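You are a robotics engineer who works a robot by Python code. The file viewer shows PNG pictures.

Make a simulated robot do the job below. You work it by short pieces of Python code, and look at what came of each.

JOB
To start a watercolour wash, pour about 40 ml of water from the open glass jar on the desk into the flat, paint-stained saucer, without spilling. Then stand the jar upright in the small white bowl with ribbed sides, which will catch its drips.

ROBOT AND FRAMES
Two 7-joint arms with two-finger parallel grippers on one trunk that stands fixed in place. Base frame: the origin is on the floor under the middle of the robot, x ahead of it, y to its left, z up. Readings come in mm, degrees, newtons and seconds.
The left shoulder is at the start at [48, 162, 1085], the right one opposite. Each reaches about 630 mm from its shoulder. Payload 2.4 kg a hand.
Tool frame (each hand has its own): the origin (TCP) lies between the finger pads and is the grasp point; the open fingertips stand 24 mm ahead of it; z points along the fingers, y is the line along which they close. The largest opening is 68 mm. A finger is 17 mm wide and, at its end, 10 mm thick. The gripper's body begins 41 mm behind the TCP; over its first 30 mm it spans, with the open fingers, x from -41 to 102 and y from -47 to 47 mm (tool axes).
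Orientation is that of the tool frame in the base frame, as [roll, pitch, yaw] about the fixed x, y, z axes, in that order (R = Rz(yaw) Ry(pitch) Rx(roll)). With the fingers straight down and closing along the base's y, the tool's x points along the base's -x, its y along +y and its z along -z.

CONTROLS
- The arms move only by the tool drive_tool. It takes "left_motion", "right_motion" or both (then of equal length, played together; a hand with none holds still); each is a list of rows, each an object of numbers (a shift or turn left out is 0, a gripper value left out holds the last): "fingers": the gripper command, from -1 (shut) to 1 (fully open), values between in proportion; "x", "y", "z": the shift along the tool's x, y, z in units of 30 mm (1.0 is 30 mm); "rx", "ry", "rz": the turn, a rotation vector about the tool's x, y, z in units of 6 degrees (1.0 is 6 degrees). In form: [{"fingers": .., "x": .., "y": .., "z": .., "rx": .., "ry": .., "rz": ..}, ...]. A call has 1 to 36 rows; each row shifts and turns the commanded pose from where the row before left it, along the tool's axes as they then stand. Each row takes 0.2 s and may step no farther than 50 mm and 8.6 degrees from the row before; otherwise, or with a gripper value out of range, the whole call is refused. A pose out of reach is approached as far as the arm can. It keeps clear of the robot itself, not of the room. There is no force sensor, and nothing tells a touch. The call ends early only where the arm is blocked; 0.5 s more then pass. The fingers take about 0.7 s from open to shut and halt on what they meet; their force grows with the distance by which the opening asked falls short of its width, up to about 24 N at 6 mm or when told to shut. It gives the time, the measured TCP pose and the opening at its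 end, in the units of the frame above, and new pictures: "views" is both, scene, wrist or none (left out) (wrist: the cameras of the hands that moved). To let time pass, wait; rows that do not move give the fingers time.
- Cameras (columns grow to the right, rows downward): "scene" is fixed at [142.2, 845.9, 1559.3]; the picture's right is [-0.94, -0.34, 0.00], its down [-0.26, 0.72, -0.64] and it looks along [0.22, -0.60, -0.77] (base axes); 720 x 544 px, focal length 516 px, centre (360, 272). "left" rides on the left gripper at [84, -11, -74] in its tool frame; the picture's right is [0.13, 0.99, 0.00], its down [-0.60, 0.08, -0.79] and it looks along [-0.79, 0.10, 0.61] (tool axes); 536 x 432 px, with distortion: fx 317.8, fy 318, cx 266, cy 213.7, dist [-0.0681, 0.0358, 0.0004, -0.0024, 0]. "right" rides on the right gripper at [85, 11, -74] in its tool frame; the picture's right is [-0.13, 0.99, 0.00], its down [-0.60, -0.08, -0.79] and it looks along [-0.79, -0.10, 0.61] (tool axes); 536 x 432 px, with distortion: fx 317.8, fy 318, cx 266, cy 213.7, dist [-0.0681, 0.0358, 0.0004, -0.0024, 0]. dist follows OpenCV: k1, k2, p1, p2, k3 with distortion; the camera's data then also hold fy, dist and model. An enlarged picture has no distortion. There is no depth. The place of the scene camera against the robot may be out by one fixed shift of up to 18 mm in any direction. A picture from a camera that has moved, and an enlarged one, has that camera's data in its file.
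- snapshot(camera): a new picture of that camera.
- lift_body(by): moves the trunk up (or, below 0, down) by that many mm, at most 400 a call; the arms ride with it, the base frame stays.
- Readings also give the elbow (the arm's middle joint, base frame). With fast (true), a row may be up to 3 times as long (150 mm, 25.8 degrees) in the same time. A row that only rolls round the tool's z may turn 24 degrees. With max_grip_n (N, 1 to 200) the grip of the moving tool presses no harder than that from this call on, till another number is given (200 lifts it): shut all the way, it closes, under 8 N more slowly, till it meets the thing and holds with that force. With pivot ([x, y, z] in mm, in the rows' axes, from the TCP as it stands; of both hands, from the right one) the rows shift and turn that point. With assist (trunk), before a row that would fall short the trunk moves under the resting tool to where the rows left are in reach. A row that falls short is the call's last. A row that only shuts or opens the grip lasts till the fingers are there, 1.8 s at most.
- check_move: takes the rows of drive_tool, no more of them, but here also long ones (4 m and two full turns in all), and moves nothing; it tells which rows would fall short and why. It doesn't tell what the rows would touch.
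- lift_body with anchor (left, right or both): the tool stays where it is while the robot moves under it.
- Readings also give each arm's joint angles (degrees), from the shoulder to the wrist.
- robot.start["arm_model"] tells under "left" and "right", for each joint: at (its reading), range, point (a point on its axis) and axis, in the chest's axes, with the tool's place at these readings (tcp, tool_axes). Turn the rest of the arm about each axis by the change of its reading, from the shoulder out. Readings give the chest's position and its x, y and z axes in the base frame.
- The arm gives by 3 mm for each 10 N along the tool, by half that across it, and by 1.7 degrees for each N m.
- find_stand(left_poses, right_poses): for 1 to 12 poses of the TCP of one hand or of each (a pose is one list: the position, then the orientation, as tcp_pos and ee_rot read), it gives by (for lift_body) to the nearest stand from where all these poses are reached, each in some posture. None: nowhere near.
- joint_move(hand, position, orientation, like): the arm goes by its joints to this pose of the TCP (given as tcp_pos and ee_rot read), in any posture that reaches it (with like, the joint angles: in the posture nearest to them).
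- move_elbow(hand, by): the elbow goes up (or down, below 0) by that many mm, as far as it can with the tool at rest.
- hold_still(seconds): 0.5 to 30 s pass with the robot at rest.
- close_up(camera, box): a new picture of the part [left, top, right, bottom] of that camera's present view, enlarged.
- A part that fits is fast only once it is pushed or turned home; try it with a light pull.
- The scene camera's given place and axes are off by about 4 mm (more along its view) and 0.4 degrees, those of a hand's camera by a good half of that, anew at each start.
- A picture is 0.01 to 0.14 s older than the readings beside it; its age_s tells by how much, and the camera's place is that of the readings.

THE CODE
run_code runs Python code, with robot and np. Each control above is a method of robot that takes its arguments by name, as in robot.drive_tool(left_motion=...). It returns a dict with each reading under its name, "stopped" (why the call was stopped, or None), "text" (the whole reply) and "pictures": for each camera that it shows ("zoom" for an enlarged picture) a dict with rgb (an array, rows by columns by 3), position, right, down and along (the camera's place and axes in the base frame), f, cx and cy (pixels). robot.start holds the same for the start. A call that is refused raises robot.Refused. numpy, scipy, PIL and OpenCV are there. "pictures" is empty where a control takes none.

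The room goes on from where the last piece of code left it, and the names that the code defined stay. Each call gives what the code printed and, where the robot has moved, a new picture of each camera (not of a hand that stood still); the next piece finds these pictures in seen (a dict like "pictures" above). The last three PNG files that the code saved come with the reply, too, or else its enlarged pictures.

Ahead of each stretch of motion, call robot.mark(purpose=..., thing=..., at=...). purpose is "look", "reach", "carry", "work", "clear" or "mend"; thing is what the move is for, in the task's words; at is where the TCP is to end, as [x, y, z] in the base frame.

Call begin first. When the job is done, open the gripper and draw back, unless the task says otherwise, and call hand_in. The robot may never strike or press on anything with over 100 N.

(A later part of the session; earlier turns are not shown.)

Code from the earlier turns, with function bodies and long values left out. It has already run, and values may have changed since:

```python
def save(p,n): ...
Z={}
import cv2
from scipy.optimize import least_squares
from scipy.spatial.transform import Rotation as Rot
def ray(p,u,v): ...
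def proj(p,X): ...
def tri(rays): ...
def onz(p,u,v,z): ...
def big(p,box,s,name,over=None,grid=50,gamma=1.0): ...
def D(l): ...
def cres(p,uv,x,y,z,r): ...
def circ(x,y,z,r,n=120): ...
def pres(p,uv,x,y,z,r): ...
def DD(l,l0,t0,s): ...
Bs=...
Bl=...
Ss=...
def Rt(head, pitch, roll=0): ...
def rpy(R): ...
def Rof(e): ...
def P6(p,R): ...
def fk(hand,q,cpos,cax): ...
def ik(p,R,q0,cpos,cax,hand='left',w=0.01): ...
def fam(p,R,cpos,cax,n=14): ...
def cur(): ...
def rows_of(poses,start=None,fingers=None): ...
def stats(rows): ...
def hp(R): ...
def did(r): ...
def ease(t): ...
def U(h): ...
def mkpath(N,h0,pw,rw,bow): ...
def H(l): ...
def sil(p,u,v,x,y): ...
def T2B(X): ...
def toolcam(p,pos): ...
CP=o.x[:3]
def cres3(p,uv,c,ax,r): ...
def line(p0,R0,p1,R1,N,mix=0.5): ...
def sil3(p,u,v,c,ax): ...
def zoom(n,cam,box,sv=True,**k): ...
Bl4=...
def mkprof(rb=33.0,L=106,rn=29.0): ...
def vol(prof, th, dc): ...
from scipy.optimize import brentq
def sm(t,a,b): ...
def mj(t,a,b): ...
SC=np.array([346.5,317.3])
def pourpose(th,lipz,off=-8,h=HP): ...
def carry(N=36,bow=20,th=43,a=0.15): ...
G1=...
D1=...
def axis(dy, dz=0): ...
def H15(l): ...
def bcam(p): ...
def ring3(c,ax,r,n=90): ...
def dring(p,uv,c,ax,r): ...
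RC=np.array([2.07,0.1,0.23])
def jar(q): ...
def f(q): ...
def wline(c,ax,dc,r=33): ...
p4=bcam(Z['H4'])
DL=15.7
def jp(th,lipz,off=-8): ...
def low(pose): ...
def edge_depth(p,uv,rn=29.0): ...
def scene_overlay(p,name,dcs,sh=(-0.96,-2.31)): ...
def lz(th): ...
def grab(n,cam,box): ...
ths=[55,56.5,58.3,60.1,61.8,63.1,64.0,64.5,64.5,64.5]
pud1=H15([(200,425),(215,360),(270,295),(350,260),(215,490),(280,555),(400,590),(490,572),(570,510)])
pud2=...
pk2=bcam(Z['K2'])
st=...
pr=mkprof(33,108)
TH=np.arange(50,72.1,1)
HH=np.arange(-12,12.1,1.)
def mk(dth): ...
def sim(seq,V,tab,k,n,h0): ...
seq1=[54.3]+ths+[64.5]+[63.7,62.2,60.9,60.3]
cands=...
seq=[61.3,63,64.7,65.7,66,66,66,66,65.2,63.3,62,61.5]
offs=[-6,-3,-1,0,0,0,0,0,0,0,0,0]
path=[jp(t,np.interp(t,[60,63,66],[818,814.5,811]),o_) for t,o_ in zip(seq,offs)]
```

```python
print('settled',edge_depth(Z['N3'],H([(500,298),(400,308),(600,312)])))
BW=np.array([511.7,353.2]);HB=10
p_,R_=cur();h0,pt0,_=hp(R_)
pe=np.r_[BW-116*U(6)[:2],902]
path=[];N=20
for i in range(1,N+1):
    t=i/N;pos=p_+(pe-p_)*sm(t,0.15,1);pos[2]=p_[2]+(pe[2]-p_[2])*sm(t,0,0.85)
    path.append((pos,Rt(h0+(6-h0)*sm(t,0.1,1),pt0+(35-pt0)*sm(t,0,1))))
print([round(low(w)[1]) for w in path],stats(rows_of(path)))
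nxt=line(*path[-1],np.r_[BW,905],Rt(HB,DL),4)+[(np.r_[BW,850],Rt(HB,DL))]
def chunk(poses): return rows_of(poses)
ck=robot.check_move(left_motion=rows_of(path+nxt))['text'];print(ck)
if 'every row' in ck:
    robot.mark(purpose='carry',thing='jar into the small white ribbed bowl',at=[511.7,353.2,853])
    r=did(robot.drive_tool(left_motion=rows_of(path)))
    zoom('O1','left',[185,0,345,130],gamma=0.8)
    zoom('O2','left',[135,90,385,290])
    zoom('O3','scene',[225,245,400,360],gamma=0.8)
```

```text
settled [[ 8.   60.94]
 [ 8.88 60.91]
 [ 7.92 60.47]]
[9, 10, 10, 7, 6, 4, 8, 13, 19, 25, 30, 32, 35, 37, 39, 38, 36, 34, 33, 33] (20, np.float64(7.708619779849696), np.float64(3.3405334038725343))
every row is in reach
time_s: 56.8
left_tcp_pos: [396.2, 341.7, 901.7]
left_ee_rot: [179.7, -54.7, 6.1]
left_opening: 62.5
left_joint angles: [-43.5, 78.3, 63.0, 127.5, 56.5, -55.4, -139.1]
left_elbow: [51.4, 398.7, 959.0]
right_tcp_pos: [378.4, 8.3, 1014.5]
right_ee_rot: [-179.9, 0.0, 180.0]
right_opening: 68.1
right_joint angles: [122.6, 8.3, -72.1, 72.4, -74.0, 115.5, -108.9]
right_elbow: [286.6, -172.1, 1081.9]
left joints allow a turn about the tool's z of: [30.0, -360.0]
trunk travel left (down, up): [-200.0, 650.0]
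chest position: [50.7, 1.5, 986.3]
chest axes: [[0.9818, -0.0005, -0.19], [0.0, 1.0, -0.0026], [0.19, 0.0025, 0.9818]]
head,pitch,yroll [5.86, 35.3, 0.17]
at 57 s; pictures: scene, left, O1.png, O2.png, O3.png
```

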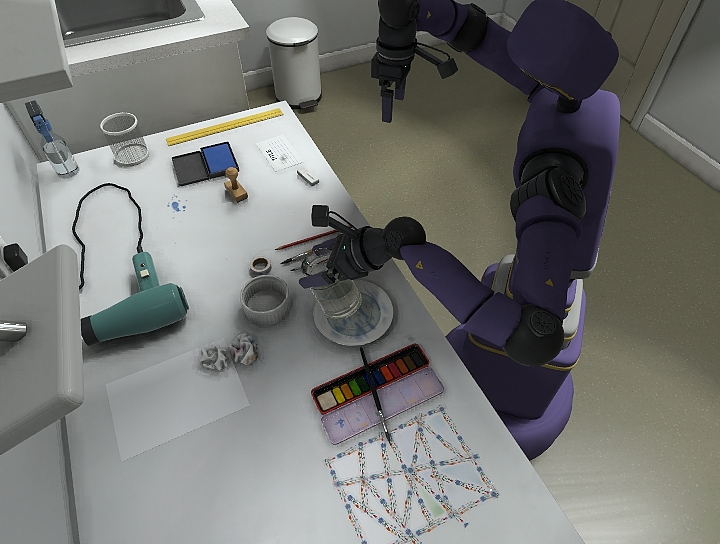

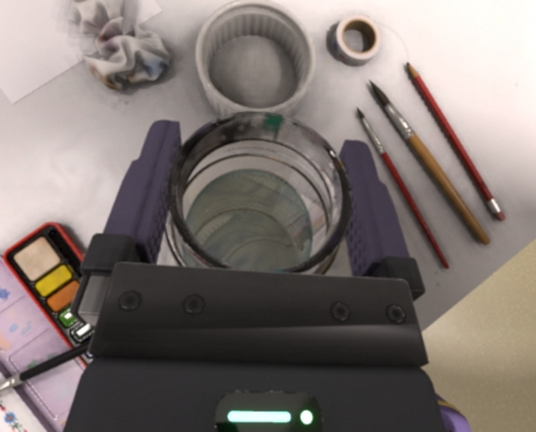

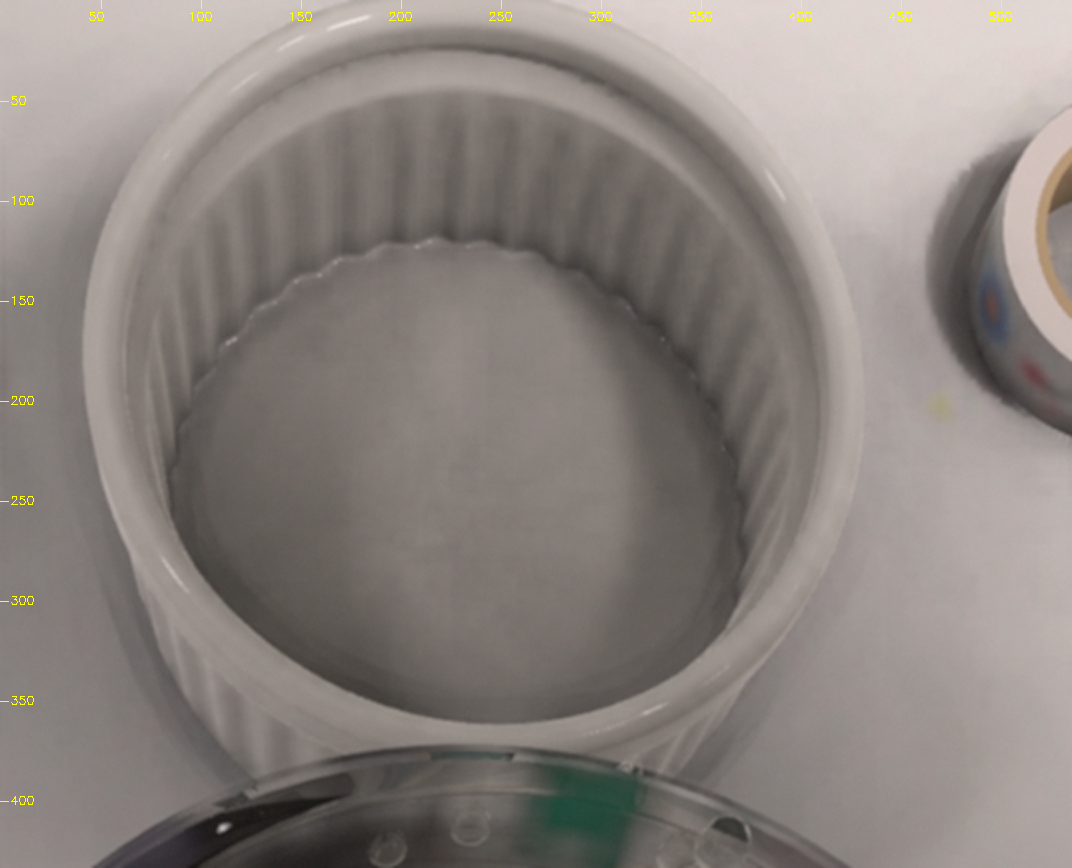

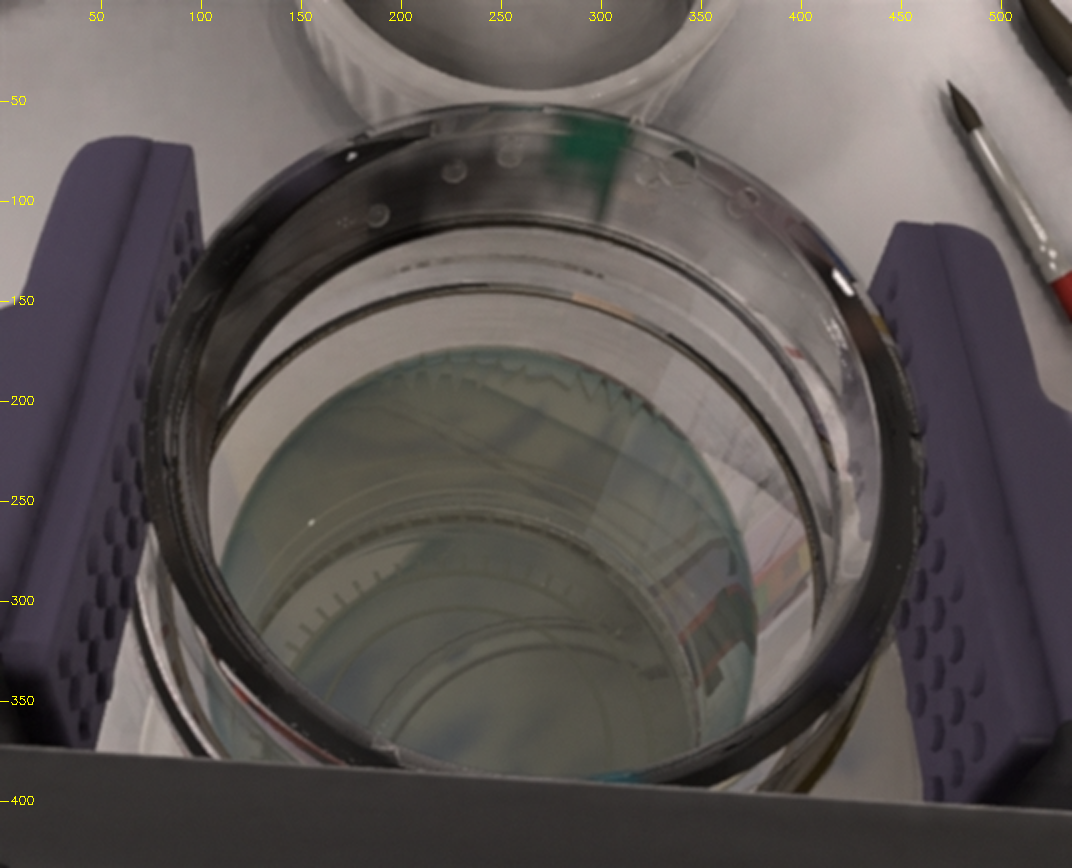

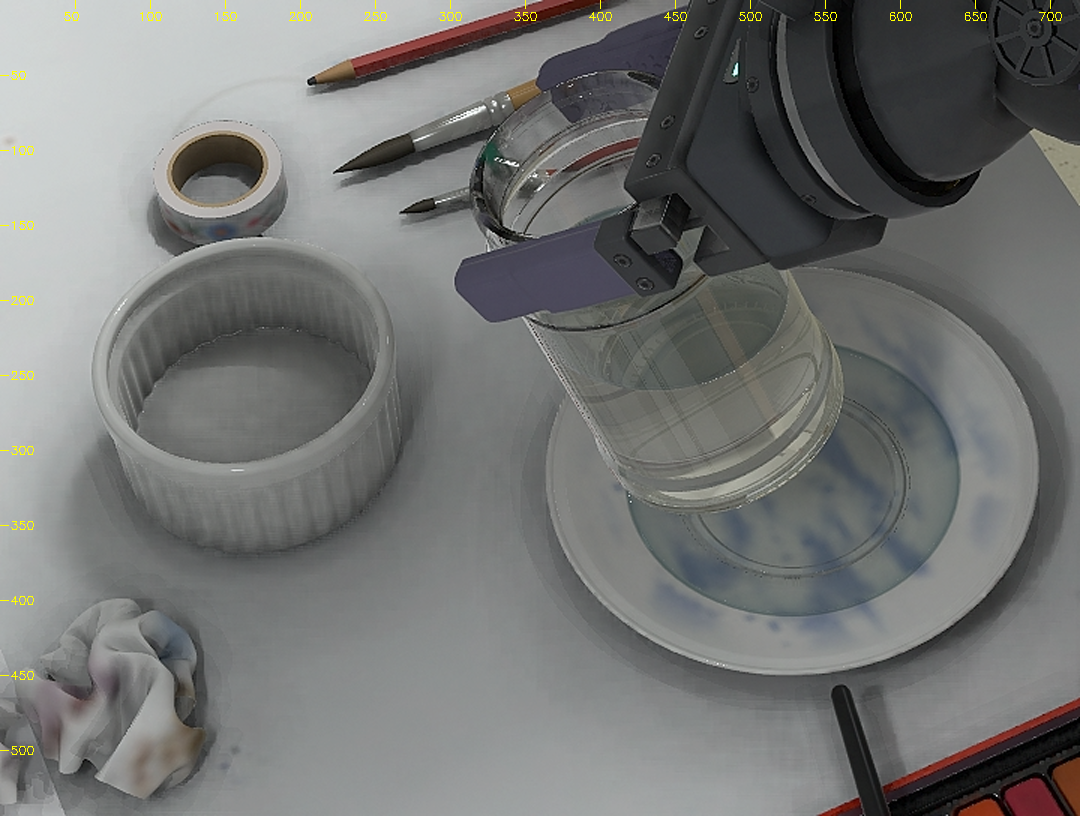

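```python
O2w=H([(490,345),(400,360),(320,410),(255,485),(220,570),(580,362),(660,410),(720,490),(752,590)])
def level(p,uv,c,ax,r):
    pc=toolcam(p,CP);R=Rof(p['st']['left_ee_rot']);upv=R.T@[0,0,1.];out=[]
    for u,v in uv:
        o,d=ray(pc,u,v);o2=o-c;op=o2-ax*(o2@ax);dp=d-ax*(d@ax)
        a,b,cc=dp@dp,2*op@dp,op@op-r**2;t=(-b+np.sqrt(b*b-4*a*cc))/(2*a);X=o2+t*d
        out.append(-(X@upv)/(ax@upv))
    return np.array(out)
E1w=H([(470,461),(380,474),(300,516),(240,574),(570,475),(670,525),(745,595),(785,665)])
D1w=H([(470,467),(380,480),(300,520),(242,574),(570,480),(670,530),(745,600),(783,670)])
for r_ in (32.3,33):
  for dl,d0 in ((15.7,-0.3),(16.53,0.8),(16.53,-0.3)):
    c_=least_squares(lambda q:cres3(toolcam(Z['G1'],CP),G1['rimo'],q,axis(dl),32.1),[2,0,0]).x
    c0_=least_squares(lambda q:cres3(toolcam(Z['E1'],CP),D1['rimo'],q,axis(d0),32.1),[2,0,0]).x
    print(r_,dl,'now',level(Z['O2'],O2w,c_,axis(dl),r_).round(1));print('      before',level(Z['E1'],E1w,c0_,axis(d0),r_).round(1),level(Z['D1'],D1w,c0_,axis(d0),r_).round(1))
BO={'ro':H([(330,10),(200,95),(115,220),(83,350),(100,480),(600,12),(720,95),(815,220),(862,380),(850,500)]),
'ri':H([(440,46),(320,72),(210,150),(135,280),(128,400),(160,510),(230,615),(350,690),(500,724),(630,700),(740,615),(805,510),(820,390),(785,250),(700,135),(570,62)]),
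'fl':H([(440,240),(340,260),(240,335),(180,440),(560,262),(660,335),(725,440),(745,550)])}
po=bcam(Z['O1'])
def fb(q,views): return np.concatenate([np.r_[pres(pp,B['ro'],q[0],q[1],q[2],q[3]),pres(pp,B['ri'],q[0],q[1],q[2],q[4]),pres(pp,B['fl'],q[0],q[1],q[5],q[6])] for pp,B in views])
for nm,views in [('O1+scene',[(po,BO),(Z['bowl'],Bs)]),('O1+L4',[(po,BO),(Z['L4'],Bl4)]),('O1+L2+L4',[(po,BO),(Z['L4'],Bl4),(Z['L2'],Bl)])]:
    o=least_squares(fb,[511,353,780,46,40,742,39],args=(views,));print(nm,o.x,np.std(o.fun))
for zz in (776,780,784):
    for nm,views in [('O1',[(po,BO)]),('scene',[(Z['bowl'],Bs)])]:
        o=least_squares(lambda q:fb(np.r_[q[:2],zz,q[2:]],views),[511,353,46,40,742,39]);print(zz,nm,o.x,np.std(o.fun))
o=least_squares(lambda q:pres(Z['O3'],H15([(546,470),(580,575),(680,655),(790,675),(920,645),(1010,565),(1039,465),(1000,355),(920,290)]),q[0],q[1],757,q[2]),[346,317,75]);print('saucer now',o.x)
o=least_squares(lambda q:pres(Z['saucer'],Ss['ro'],q[0],q[1],757,q[2]),[346,317,75]);print('saucer before',o.x)
```

```text
32.3 15.7 now [55.2 54.8 55.4 54.2 51.9 55.4 55.4 56.1 56.1]
      before [43.7 43.4 44.2 44.7 43.9 44.5 44.  43. ] [44.4 44.2 44.7 44.9 44.5 45.1 44.6 43.9]
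32.3 16.53 now [56.  55.6 56.1 54.7 51.6 56.1 56.  56.6 56.1]
      before [44.5 44.3 45.  45.2 44.8 45.3 44.5 43. ] [45.4 45.1 45.4 45.4 45.4 45.9 45.1 44. ]
32.3 16.53 now [56.  55.6 56.1 54.7 51.6 56.1 56.  56.6 56.1]
      before [43.7 43.4 44.2 44.7 43.9 44.5 44.  43. ] [44.4 44.2 44.7 44.9 44.5 45.1 44.6 43.9]
33 15.7 now [56.7 56.4 57.3 56.8 55.9 56.8 56.9 57.8 58.3]
      before [44.5 44.3 45.3 46.3 44.7 45.4 45.2 44.5] [45.3 45.1 45.8 46.4 45.3 46.  45.7 45.5]
33 16.53 now [57.5 57.2 58.1 57.4 55.8 57.6 57.6 58.4 58.4]
      before [45.4 45.2 46.1 46.8 45.6 46.2 45.7 44.6] [46.2 46.1 46.6 47.  46.2 46.8 46.2 45.6]
33 16.53 now [57.5 57.2 58.1 57.4 55.8 57.6 57.6 58.4 58.4]
      before [44.5 44.3 45.3 46.3 44.7 45.4 45.2 44.5] [45.3 45.1 45.8 46.4 45.3 46.  45.7 45.5]
O1+scene [510.52 354.24 783.48  45.44  40.07 749.21  37.71] 2.1691023385171486
O1+L4 [514.24 354.62 776.42  46.46  40.81 739.69  39.36] 2.7502933948545656
O1+L2+L4 [514.31 354.54 776.42  46.38  40.79 739.72  39.34] 2.5429958797695797
776 O1 [514.43 354.48  46.73  41.3  740.46  38.96] 1.7346221718125303
776 scene [514.77 349.18  46.24  40.69 738.61  39.78] 1.575173390762024
780 O1 [512.2  354.4   45.94  40.6  745.06  38.3 ] 1.7346221759785285
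780 scene [512.87 351.72  46.    40.49 742.8   39.57] 1.5751733283803437
784 O1 [509.97 354.33  45.14  39.9  749.66  37.65] 1.7346222020942583
784 scene [510.96 354.25  45.76  40.28 746.99  39.37] 1.5751734653461085
saucer now [347.02 315.69  76.44]
saucer before [346.61 316.87  75.4 ]
at 57 s; pictures: none, as the robot has not moved
```

```python
BW=np.array([511.5,354.3]);DL=16.1
p_,R_=cur();h0,pt0,_=hp(R_)
pe=np.r_[BW-0.8*U(HB)[:2],899]
path=[];N=14
for i in range(1,N+1):
    t=i/N;pos=p_+(pe-p_)*sm(t,0,1);pos[2]+=8*np.sin(np.pi*t)**2
    path.append((pos,Rt(h0+(HB-h0)*sm(t,0,1),pt0+(DL-pt0)*sm(t,0,0.85))))
print([round(low(w)[0][2]) for w in path])
if min(low(w)[0][2] for w in path)>783:
    r=did(robot.drive_tool(left_motion=rows_of(path)))
    zoom('P1','scene',[205,215,335,335],gamma=0.8)
    zoom('P2','left',[135,90,385,290])
    zoom('P3','scene',[222,255,312,330],gamma=0.7)
```

```text
[785, 786, 787, 789, 790, 792, 793, 793, 793, 792, 790, 789, 787, 787]
time_s: 60.2
left_tcp_pos: [511.0, 353.0, 898.6]
left_ee_rot: [179.8, -73.9, 9.8]
left_opening: 62.4
left_joint angles: [-54.7, 104.4, 51.5, 102.8, 8.1, -33.2, -85.8]
left_elbow: [143.2, 389.2, 1005.4]
right_tcp_pos: [378.4, 8.4, 1014.5]
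right_ee_rot: [-179.9, 0.0, -179.9]
right_opening: 68.1
right_joint angles: [122.1, 8.6, -72.3, 73.2, -74.1, 115.1, -108.5]
right_elbow: [282.6, -172.9, 1081.8]
left joints allow a turn about the tool's z of: [170.0, -260.0]
trunk travel left (down, up): [-200.0, 650.0]
chest position: [51.7, 2.8, 989.6]
chest axes: [[0.9821, -0.0005, -0.1882], [0.0, 1.0, -0.0025], [0.1882, 0.0025, 0.9821]]
head,pitch,yroll [9.61, 16.1, 0.06]
at 60 s; pictures: scene, left, P1.png, P2.png, P3.png
```

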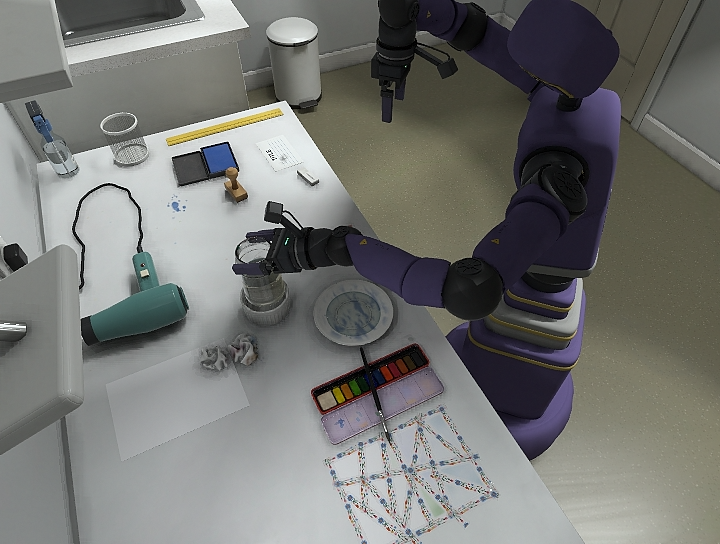

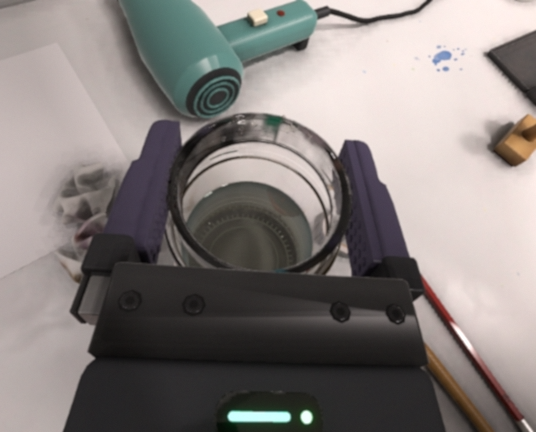

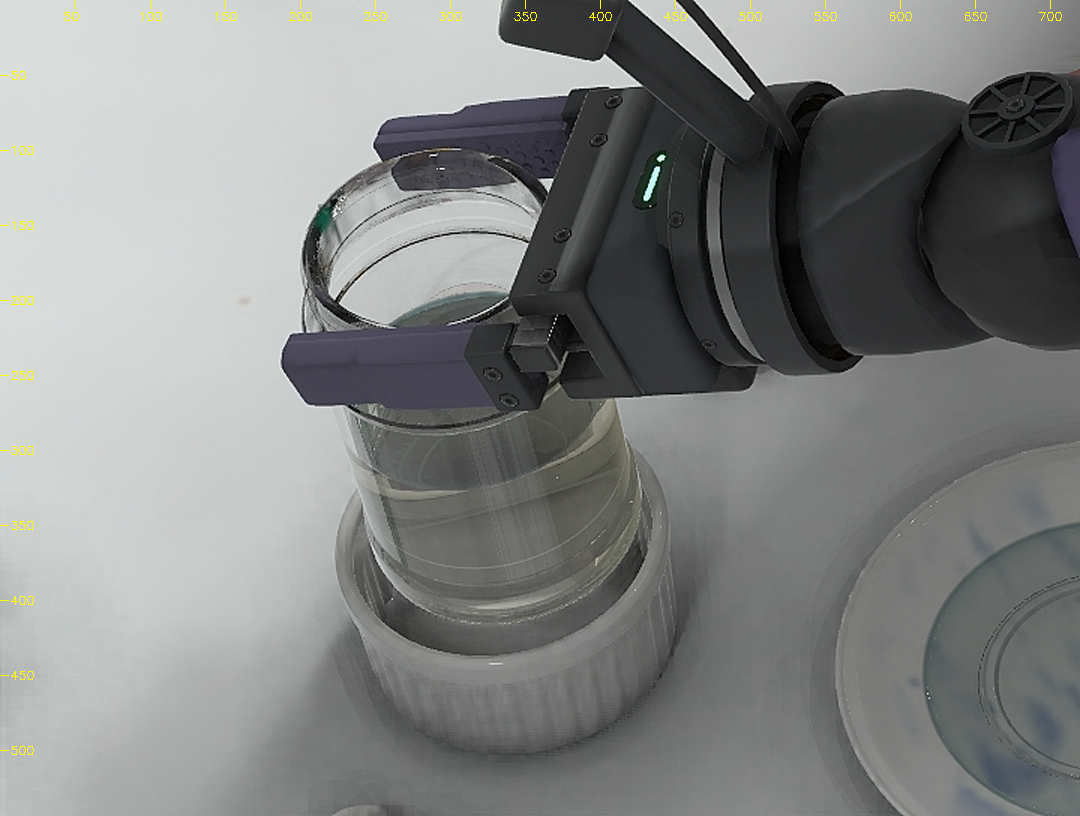

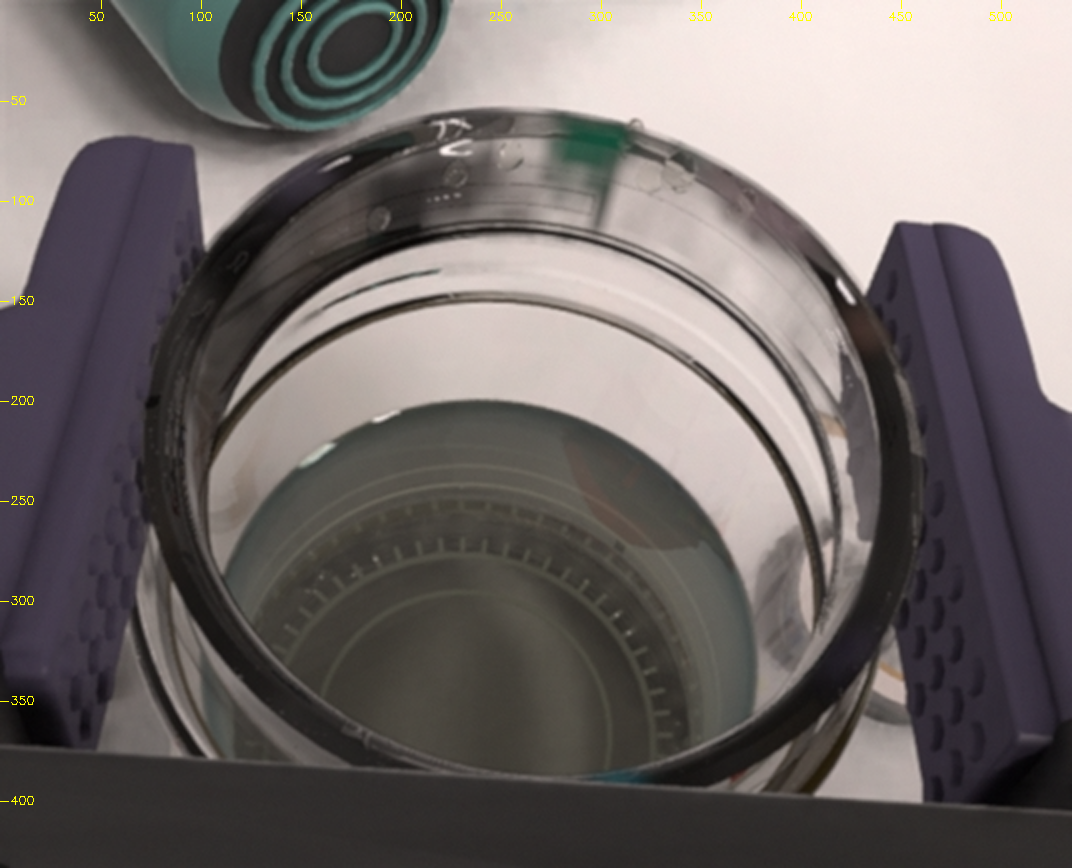

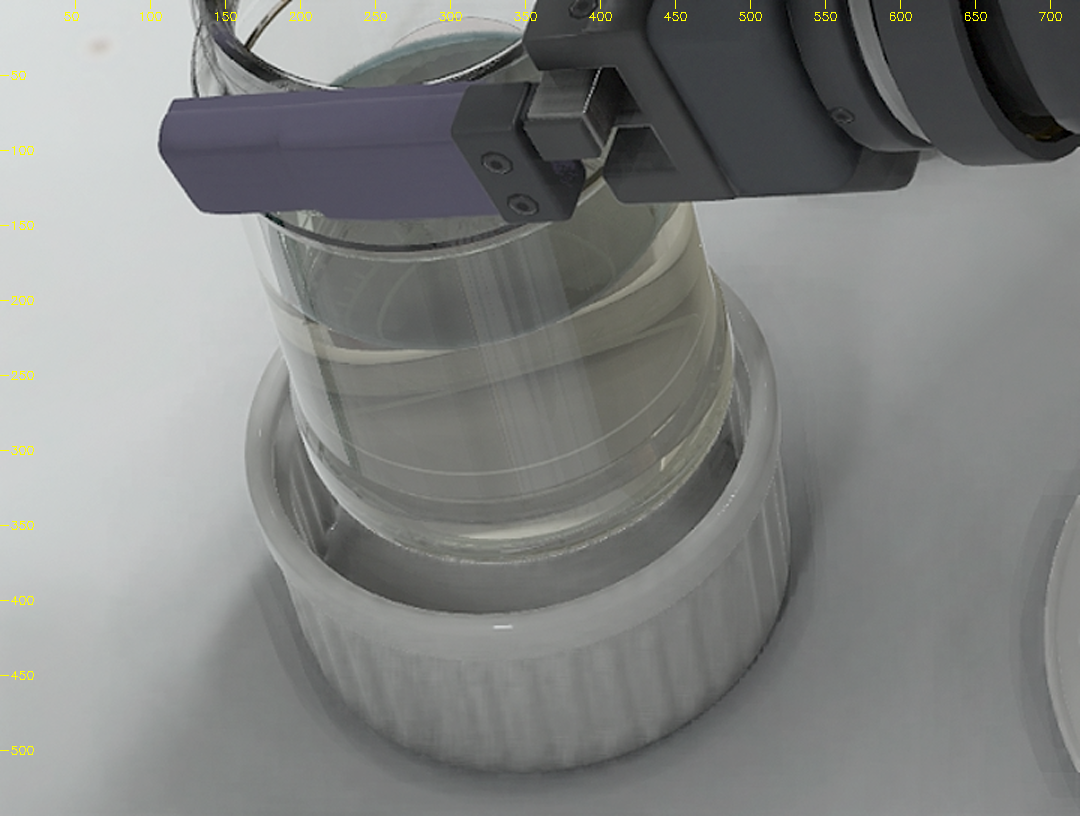

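```python
pP=Z['P3'];t_,R_=cur()
side=H15([(250,250),(270,320),(288,385),(695,205),(705,255)])
heel=H15([(305,435),(735,375),(728,330)])
base=H15([(510,564),(420,551),(350,515),(600,543),(680,485)])
rimP=H15([(440,149),(380,163),(325,205),(303,260),(500,157),(540,185)])
print('rim centre by scene at TCP height',end=' ')
zr=(t_+R_@RC)[2]
o=least_squares(lambda q:pres(Z['P1'],rimP,q[0],q[1],zr,32.1),[512,353]);print(o.x,o.fun);rc=o.x
o=least_squares(lambda q:pres(pP,base,q[0],q[1],zr-114.2,34.5),[512,353]);print('base',o.x,o.fun)
bi=H15([(285,470),(305,535),(370,590),(480,613),(590,590),(690,525),(740,450)]);bo=H15([(246,450),(255,390),(262,520),(780,410),(765,340)])
for zz in (780,782):
    o=least_squares(lambda q:np.r_[pres(pP,bi,q[0],q[1],zz,40.4),pres(pP,bo,q[0],q[1],zz,46)],[512,353]);print('bowl',zz,o.x,np.std(o.fun))
def f(q):
    c=np.r_[rc,zr];b=np.r_[q[:2],zr-114.2];ax=(c-b)/np.linalg.norm(c-b)
    return np.r_[[(abs(sil3(pP,*w,c,ax)[0])-q[2])*4 for w in side],[(abs(sil3(pP,*w,c,ax)[0])-q[2]-1.4)*4 for w in heel],dring(pP,base,b,ax,34.5)]
o=least_squares(f,[512,353,35.8]);print('base by outline',o.x,o.fun)
P2={'rimo':H([(500,107),(380,129),(280,184),(200,264),(155,362),(143,450),(165,570),(230,680),(320,748),(620,121),(740,176),(830,249),(895,347),(924,460),(905,590),(840,695),(740,769)])}
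o=least_squares(lambda q:cres3(toolcam(Z['P2'],CP),P2['rimo'],q[:3],axis(q[3]),32.1),[4,0,0,10]);print('in hand',o.x)
print('level',level(Z['P2'],H([(480,399),(390,414),(310,462),(250,530),(570,414),(650,458),(710,525),(748,620)]),o.x[:3],axis(o.x[3]-0.5),33).round(1))
```

```text
rim centre by scene at TCP height [514.34 349.98] [ 0.53  0.22 -1.13  0.43  0.75 -0.89]
base [511.29 351.23] [-0.65 -1.98  2.1   0.49  0.91]
bowl 780 [513.15 351.03] 1.6711553668900871
bowl 782 [512.24 352.18] 1.6860251245171798
base by outline [510.38 351.49  35.9 ] [-0.38  0.84  2.36  1.88  1.24 -4.04 -1.9   0.    0.4   1.81  2.68  0.55
  0.16]
in hand [ 1.98  0.12  0.28 15.6 ]
level [58.  58.  59.2 59.  58.  58.3 58.9 59.2]
at 60 s; pictures: none, as the robot has not moved
```

```python
p_,R_=cur();h0,pt0,_=hp(R_);DL=14.6
path=[];N=12
for i in range(1,N+1):
    t=i/N;pos=p_+np.array([-1.2,0.7,0])*sm(t,0,0.25);pos[2]=p_[2]+(857.5-p_[2])*sm(t,0.05,1)
    path.append((pos,R_@Rot.from_euler('y',1.5*sm(t,0,0.25),degrees=True).as_matrix()))
print(hp(path[-1][1]))
assert abs(hp(path[-1][1])[1]-DL)<0.3
r=did(robot.drive_tool(left_motion=rows_of(path)))
zoom('Q1','scene',[205,215,335,335],gamma=0.8)
zoom('Q2','left',[135,90,385,290])
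zoom('Q3','scene',[222,255,312,330],gamma=0.7)
```

```text
(np.float64(9.607844109149056), np.float64(14.599900447519202), np.float64(0.05546282668920253))
time_s: 62.8
left_tcp_pos: [510.0, 353.3, 857.1]
left_ee_rot: [-179.6, -75.3, 9.3]
left_opening: 62.4
left_joint angles: [-53.4, 109.2, 37.8, 100.6, -12.5, -35.0, -60.9]
left_elbow: [159.6, 383.1, 1009.8]
right_tcp_pos: [378.5, 8.4, 1014.5]
right_ee_rot: [-179.9, 0.0, 180.0]
right_opening: 68.1
right_joint angles: [122.7, 8.5, -72.5, 72.8, -73.7, 115.2, -108.7]
right_elbow: [283.7, -173.1, 1080.9]
left joints allow a turn about the tool's z of: [170.0, -240.0]
trunk travel left (down, up): [-200.0, 650.0]
chest position: [52.2, 3.1, 988.2]
chest axes: [[0.9817, -0.0005, -0.1902], [0.0, 1.0, -0.0025], [0.1902, 0.0025, 0.9817]]
head,pitch,yroll [9.69, 14.7, -0.1]
at 63 s; pictures: scene, left, Q1.png, Q2.png, Q3.png
```

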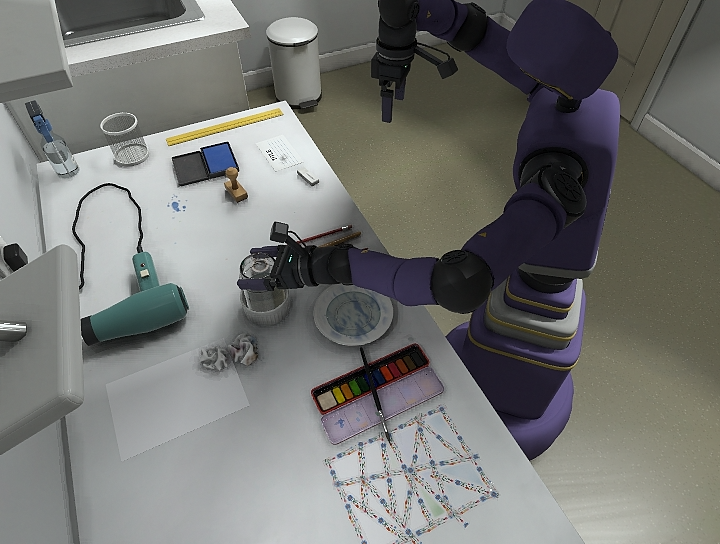

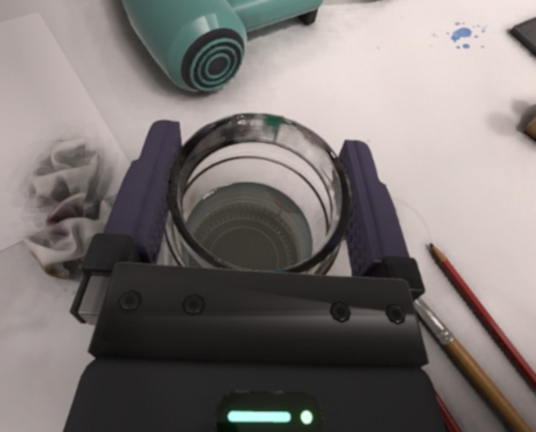

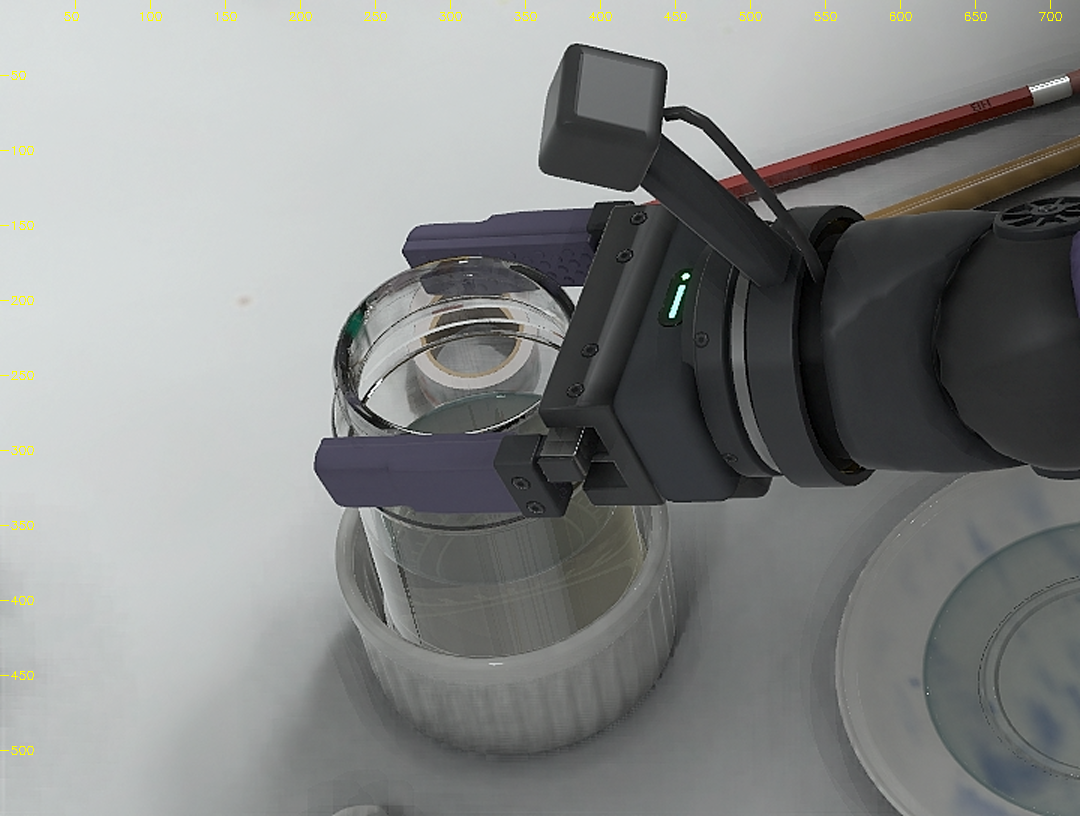

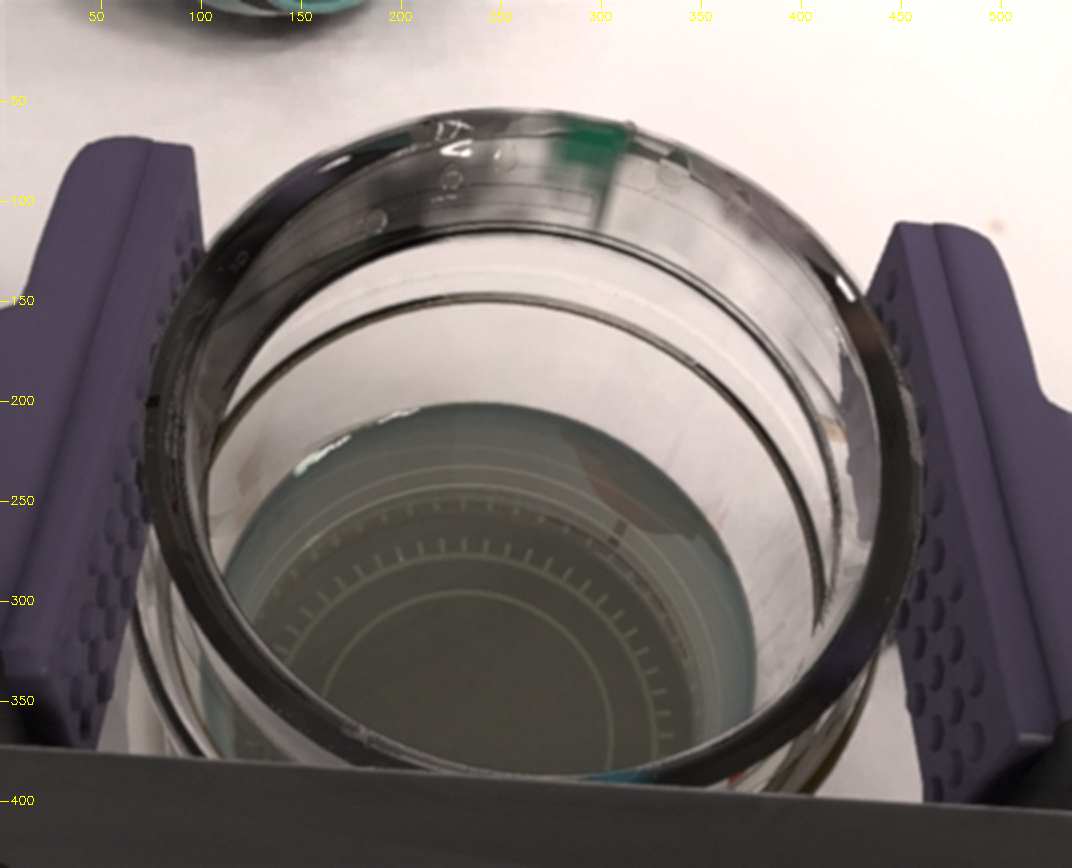

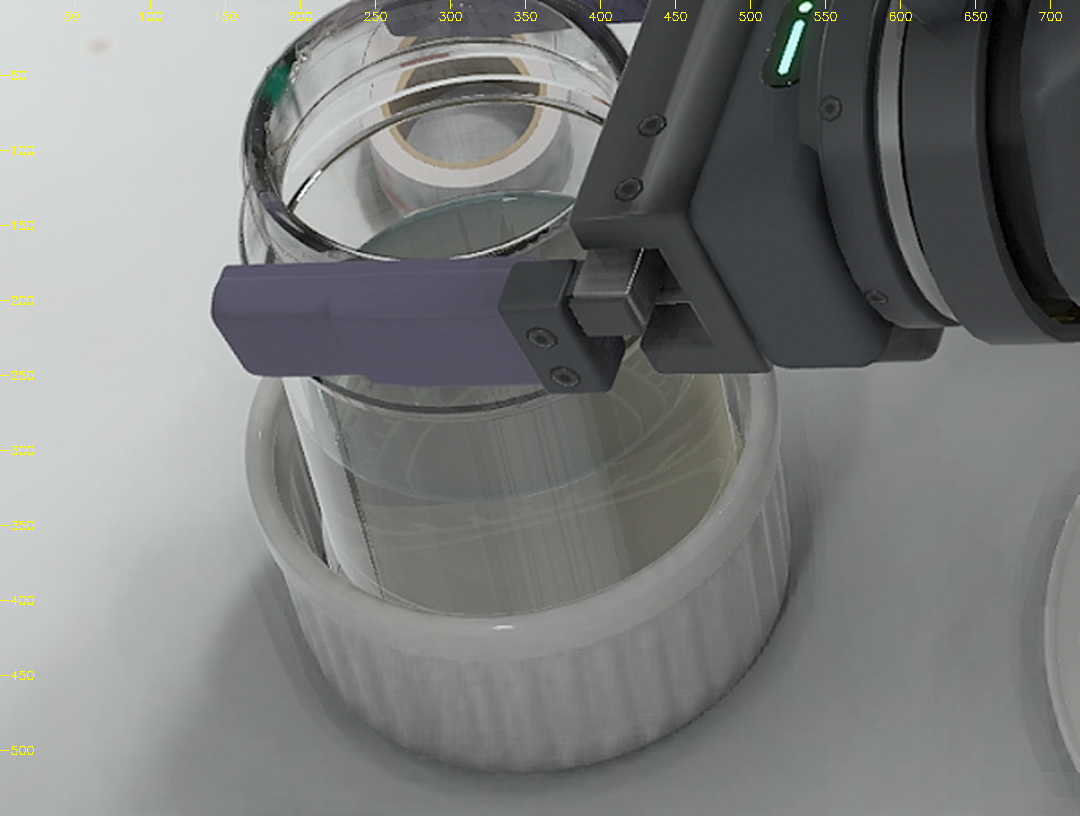

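```python
p_,R_=cur()
r=did(robot.drive_tool(left_motion=rows_of(line(p_,R_,p_-[0,0,4.2],R_,4,mix=0.3))))
zoom('R2','left',[135,90,385,290])
zoom('R3','scene',[222,255,312,330],gamma=0.7)
def shift(a,b,box):
    l,t,r_,b_=box;g=lambda p:cv2.cvtColor(np.asarray(p['rgb']).astype(np.uint8),cv2.COLOR_RGB2GRAY).astype(np.float32)
    A=g(a)[t:b_,l:r_];B=g(b)[t:b_,l:r_];M=np.eye(2,3,dtype=np.float32)
    _,M=cv2.findTransformECC(A,B,M,cv2.MOTION_TRANSLATION);return M[:,2]
print('jar rim px',shift(Z['Q3'],Z['R3'],[150,10,220,120]),'finger',shift(Z['Q3'],Z['R3'],[320,150,420,270]),'bowl',shift(Z['Q3'],Z['R3'],[160,390,540,530]))
t_=cur()[0];print('per mm down',proj(Z['R3'],t_-[0,0,1])-proj(Z['R3'],t_))
```

```text
time_s: 64.0
left_tcp_pos: [508.7, 352.2, 855.2]
left_ee_rot: [179.5, -75.5, 10.1]
left_opening: 62.4
left_joint angles: [-49.1, 111.5, 31.1, 100.3, -15.0, -35.7, -55.0]
left_elbow: [163.1, 379.2, 1012.9]
right_tcp_pos: [378.2, 8.2, 1014.5]
right_ee_rot: [-179.9, 0.0, 180.0]
right_opening: 68.1
right_joint angles: [123.1, 8.1, -72.5, 72.0, -73.7, 115.4, -109.0]
right_elbow: [284.0, -169.6, 1081.2]
left joints allow a turn about the tool's z of: [170.0, -240.0]
trunk travel left (down, up): [-200.0, 650.0]
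chest position: [51.5, 1.7, 984.9]
chest axes: [[0.9817, -0.0003, -0.1907], [-0.0001, 1.0, -0.0019], [0.1907, 0.0019, 0.9817]]
head,pitch,yroll [9.62, 14.5, 0.13]
jar rim px [2.26 7.65] finger [-1.3  2.8] bowl [0.56 0.46]
per mm down [[0.61 2.62]]
at 64 s; pictures: scene, R2.png, R3.png
```

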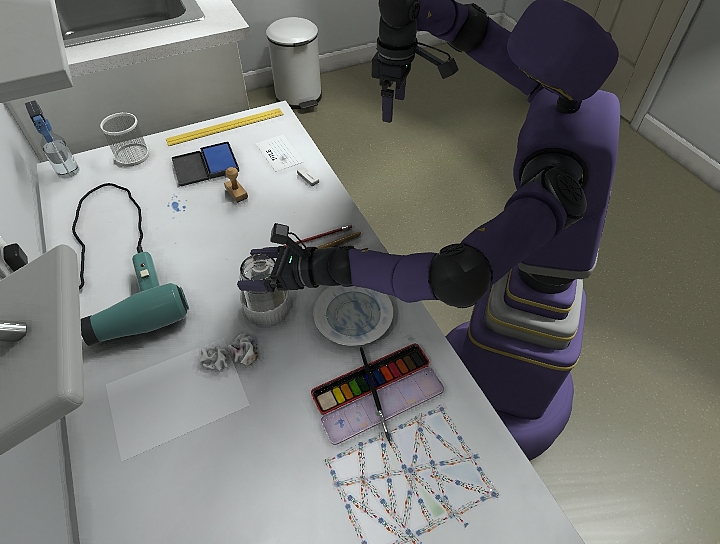

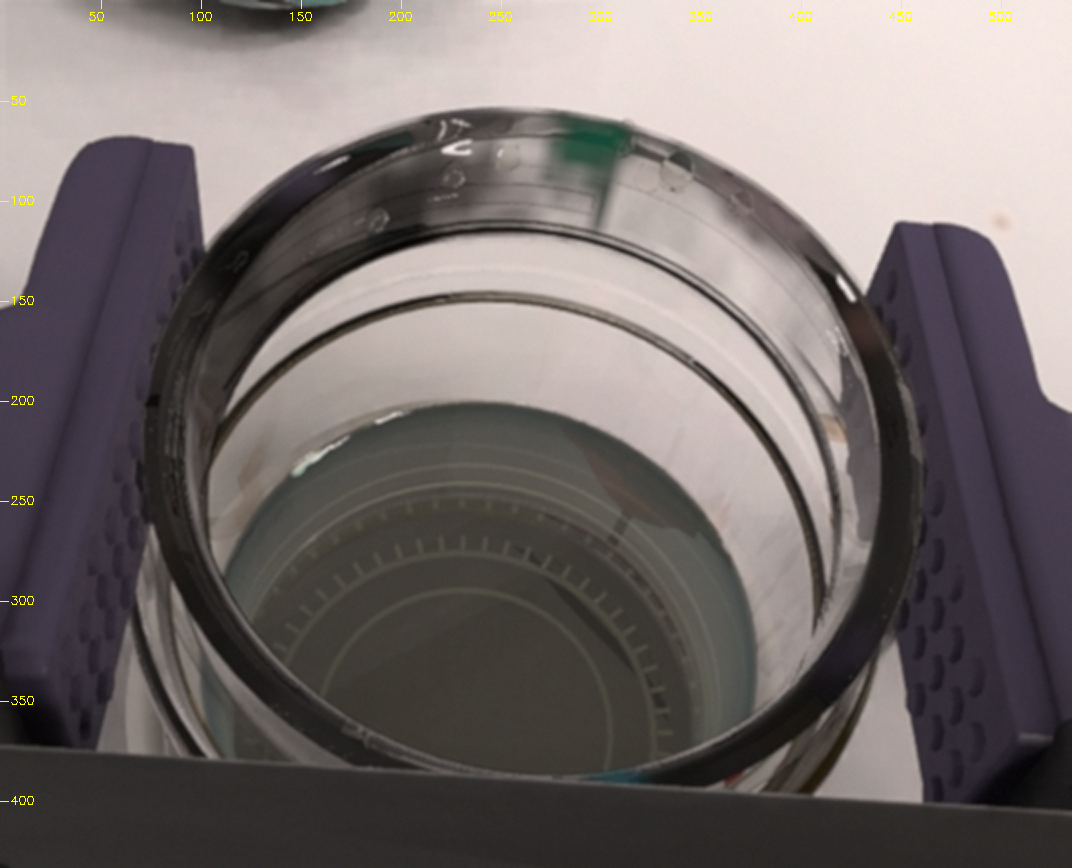

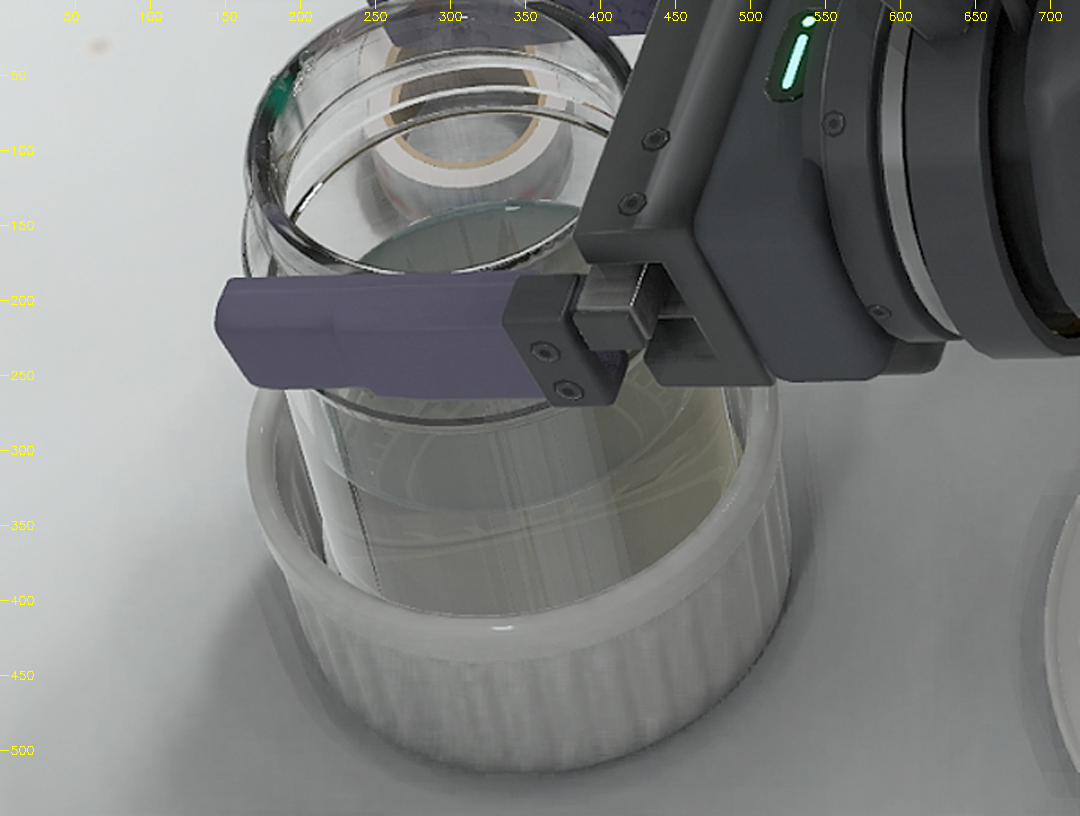

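```python
p_,R_=cur()
endp=p_-75*R_[:,2]+[0,0,45]
robot.mark(purpose='clear',thing='jar in the small white ribbed bowl',at=[float(v) for v in endp])
r=did(robot.drive_tool(left_motion=[dict(fingers=1)]))
zoom('T2','left',[135,90,385,290])
zoom('T3','scene',[222,255,312,330],gamma=0.7)
print('jar rim px',shift(Z['R3'],Z['T3'],[150,20,220,130]),'bowl',shift(Z['R3'],Z['T3'],[160,390,540,530]))
```

```text
time_s: 64.8
left_tcp_pos: [510.3, 353.3, 853.1]
left_ee_rot: [179.1, -75.4, 10.5]
left_opening: 68.1
left_joint angles: [-49.8, 111.7, 31.4, 100.1, -15.4, -35.9, -54.4]
left_elbow: [165.9, 377.6, 1012.5]
right_tcp_pos: [378.2, 8.2, 1014.6]
right_ee_rot: [-179.9, 0.0, 180.0]
right_opening: 68.1
right_joint angles: [123.1, 8.2, -72.4, 72.2, -73.6, 115.5, -108.8]
right_elbow: [285.0, -168.2, 1079.1]
left joints allow a turn about the tool's z of: [170.0, -240.0]
trunk travel left (down, up): [-200.0, 650.0]
chest position: [51.5, 2.0, 984.2]
chest axes: [[0.9815, -0.0006, -0.1913], [0.0002, 1.0, -0.0021], [0.1913, 0.0021, 0.9815]]
head,pitch,yroll [9.63, 14.6, 0.23]
jar rim px [1.72 2.88] bowl [0.01 0.13]
at 65 s; pictures: scene, left, T2.png, T3.png
```

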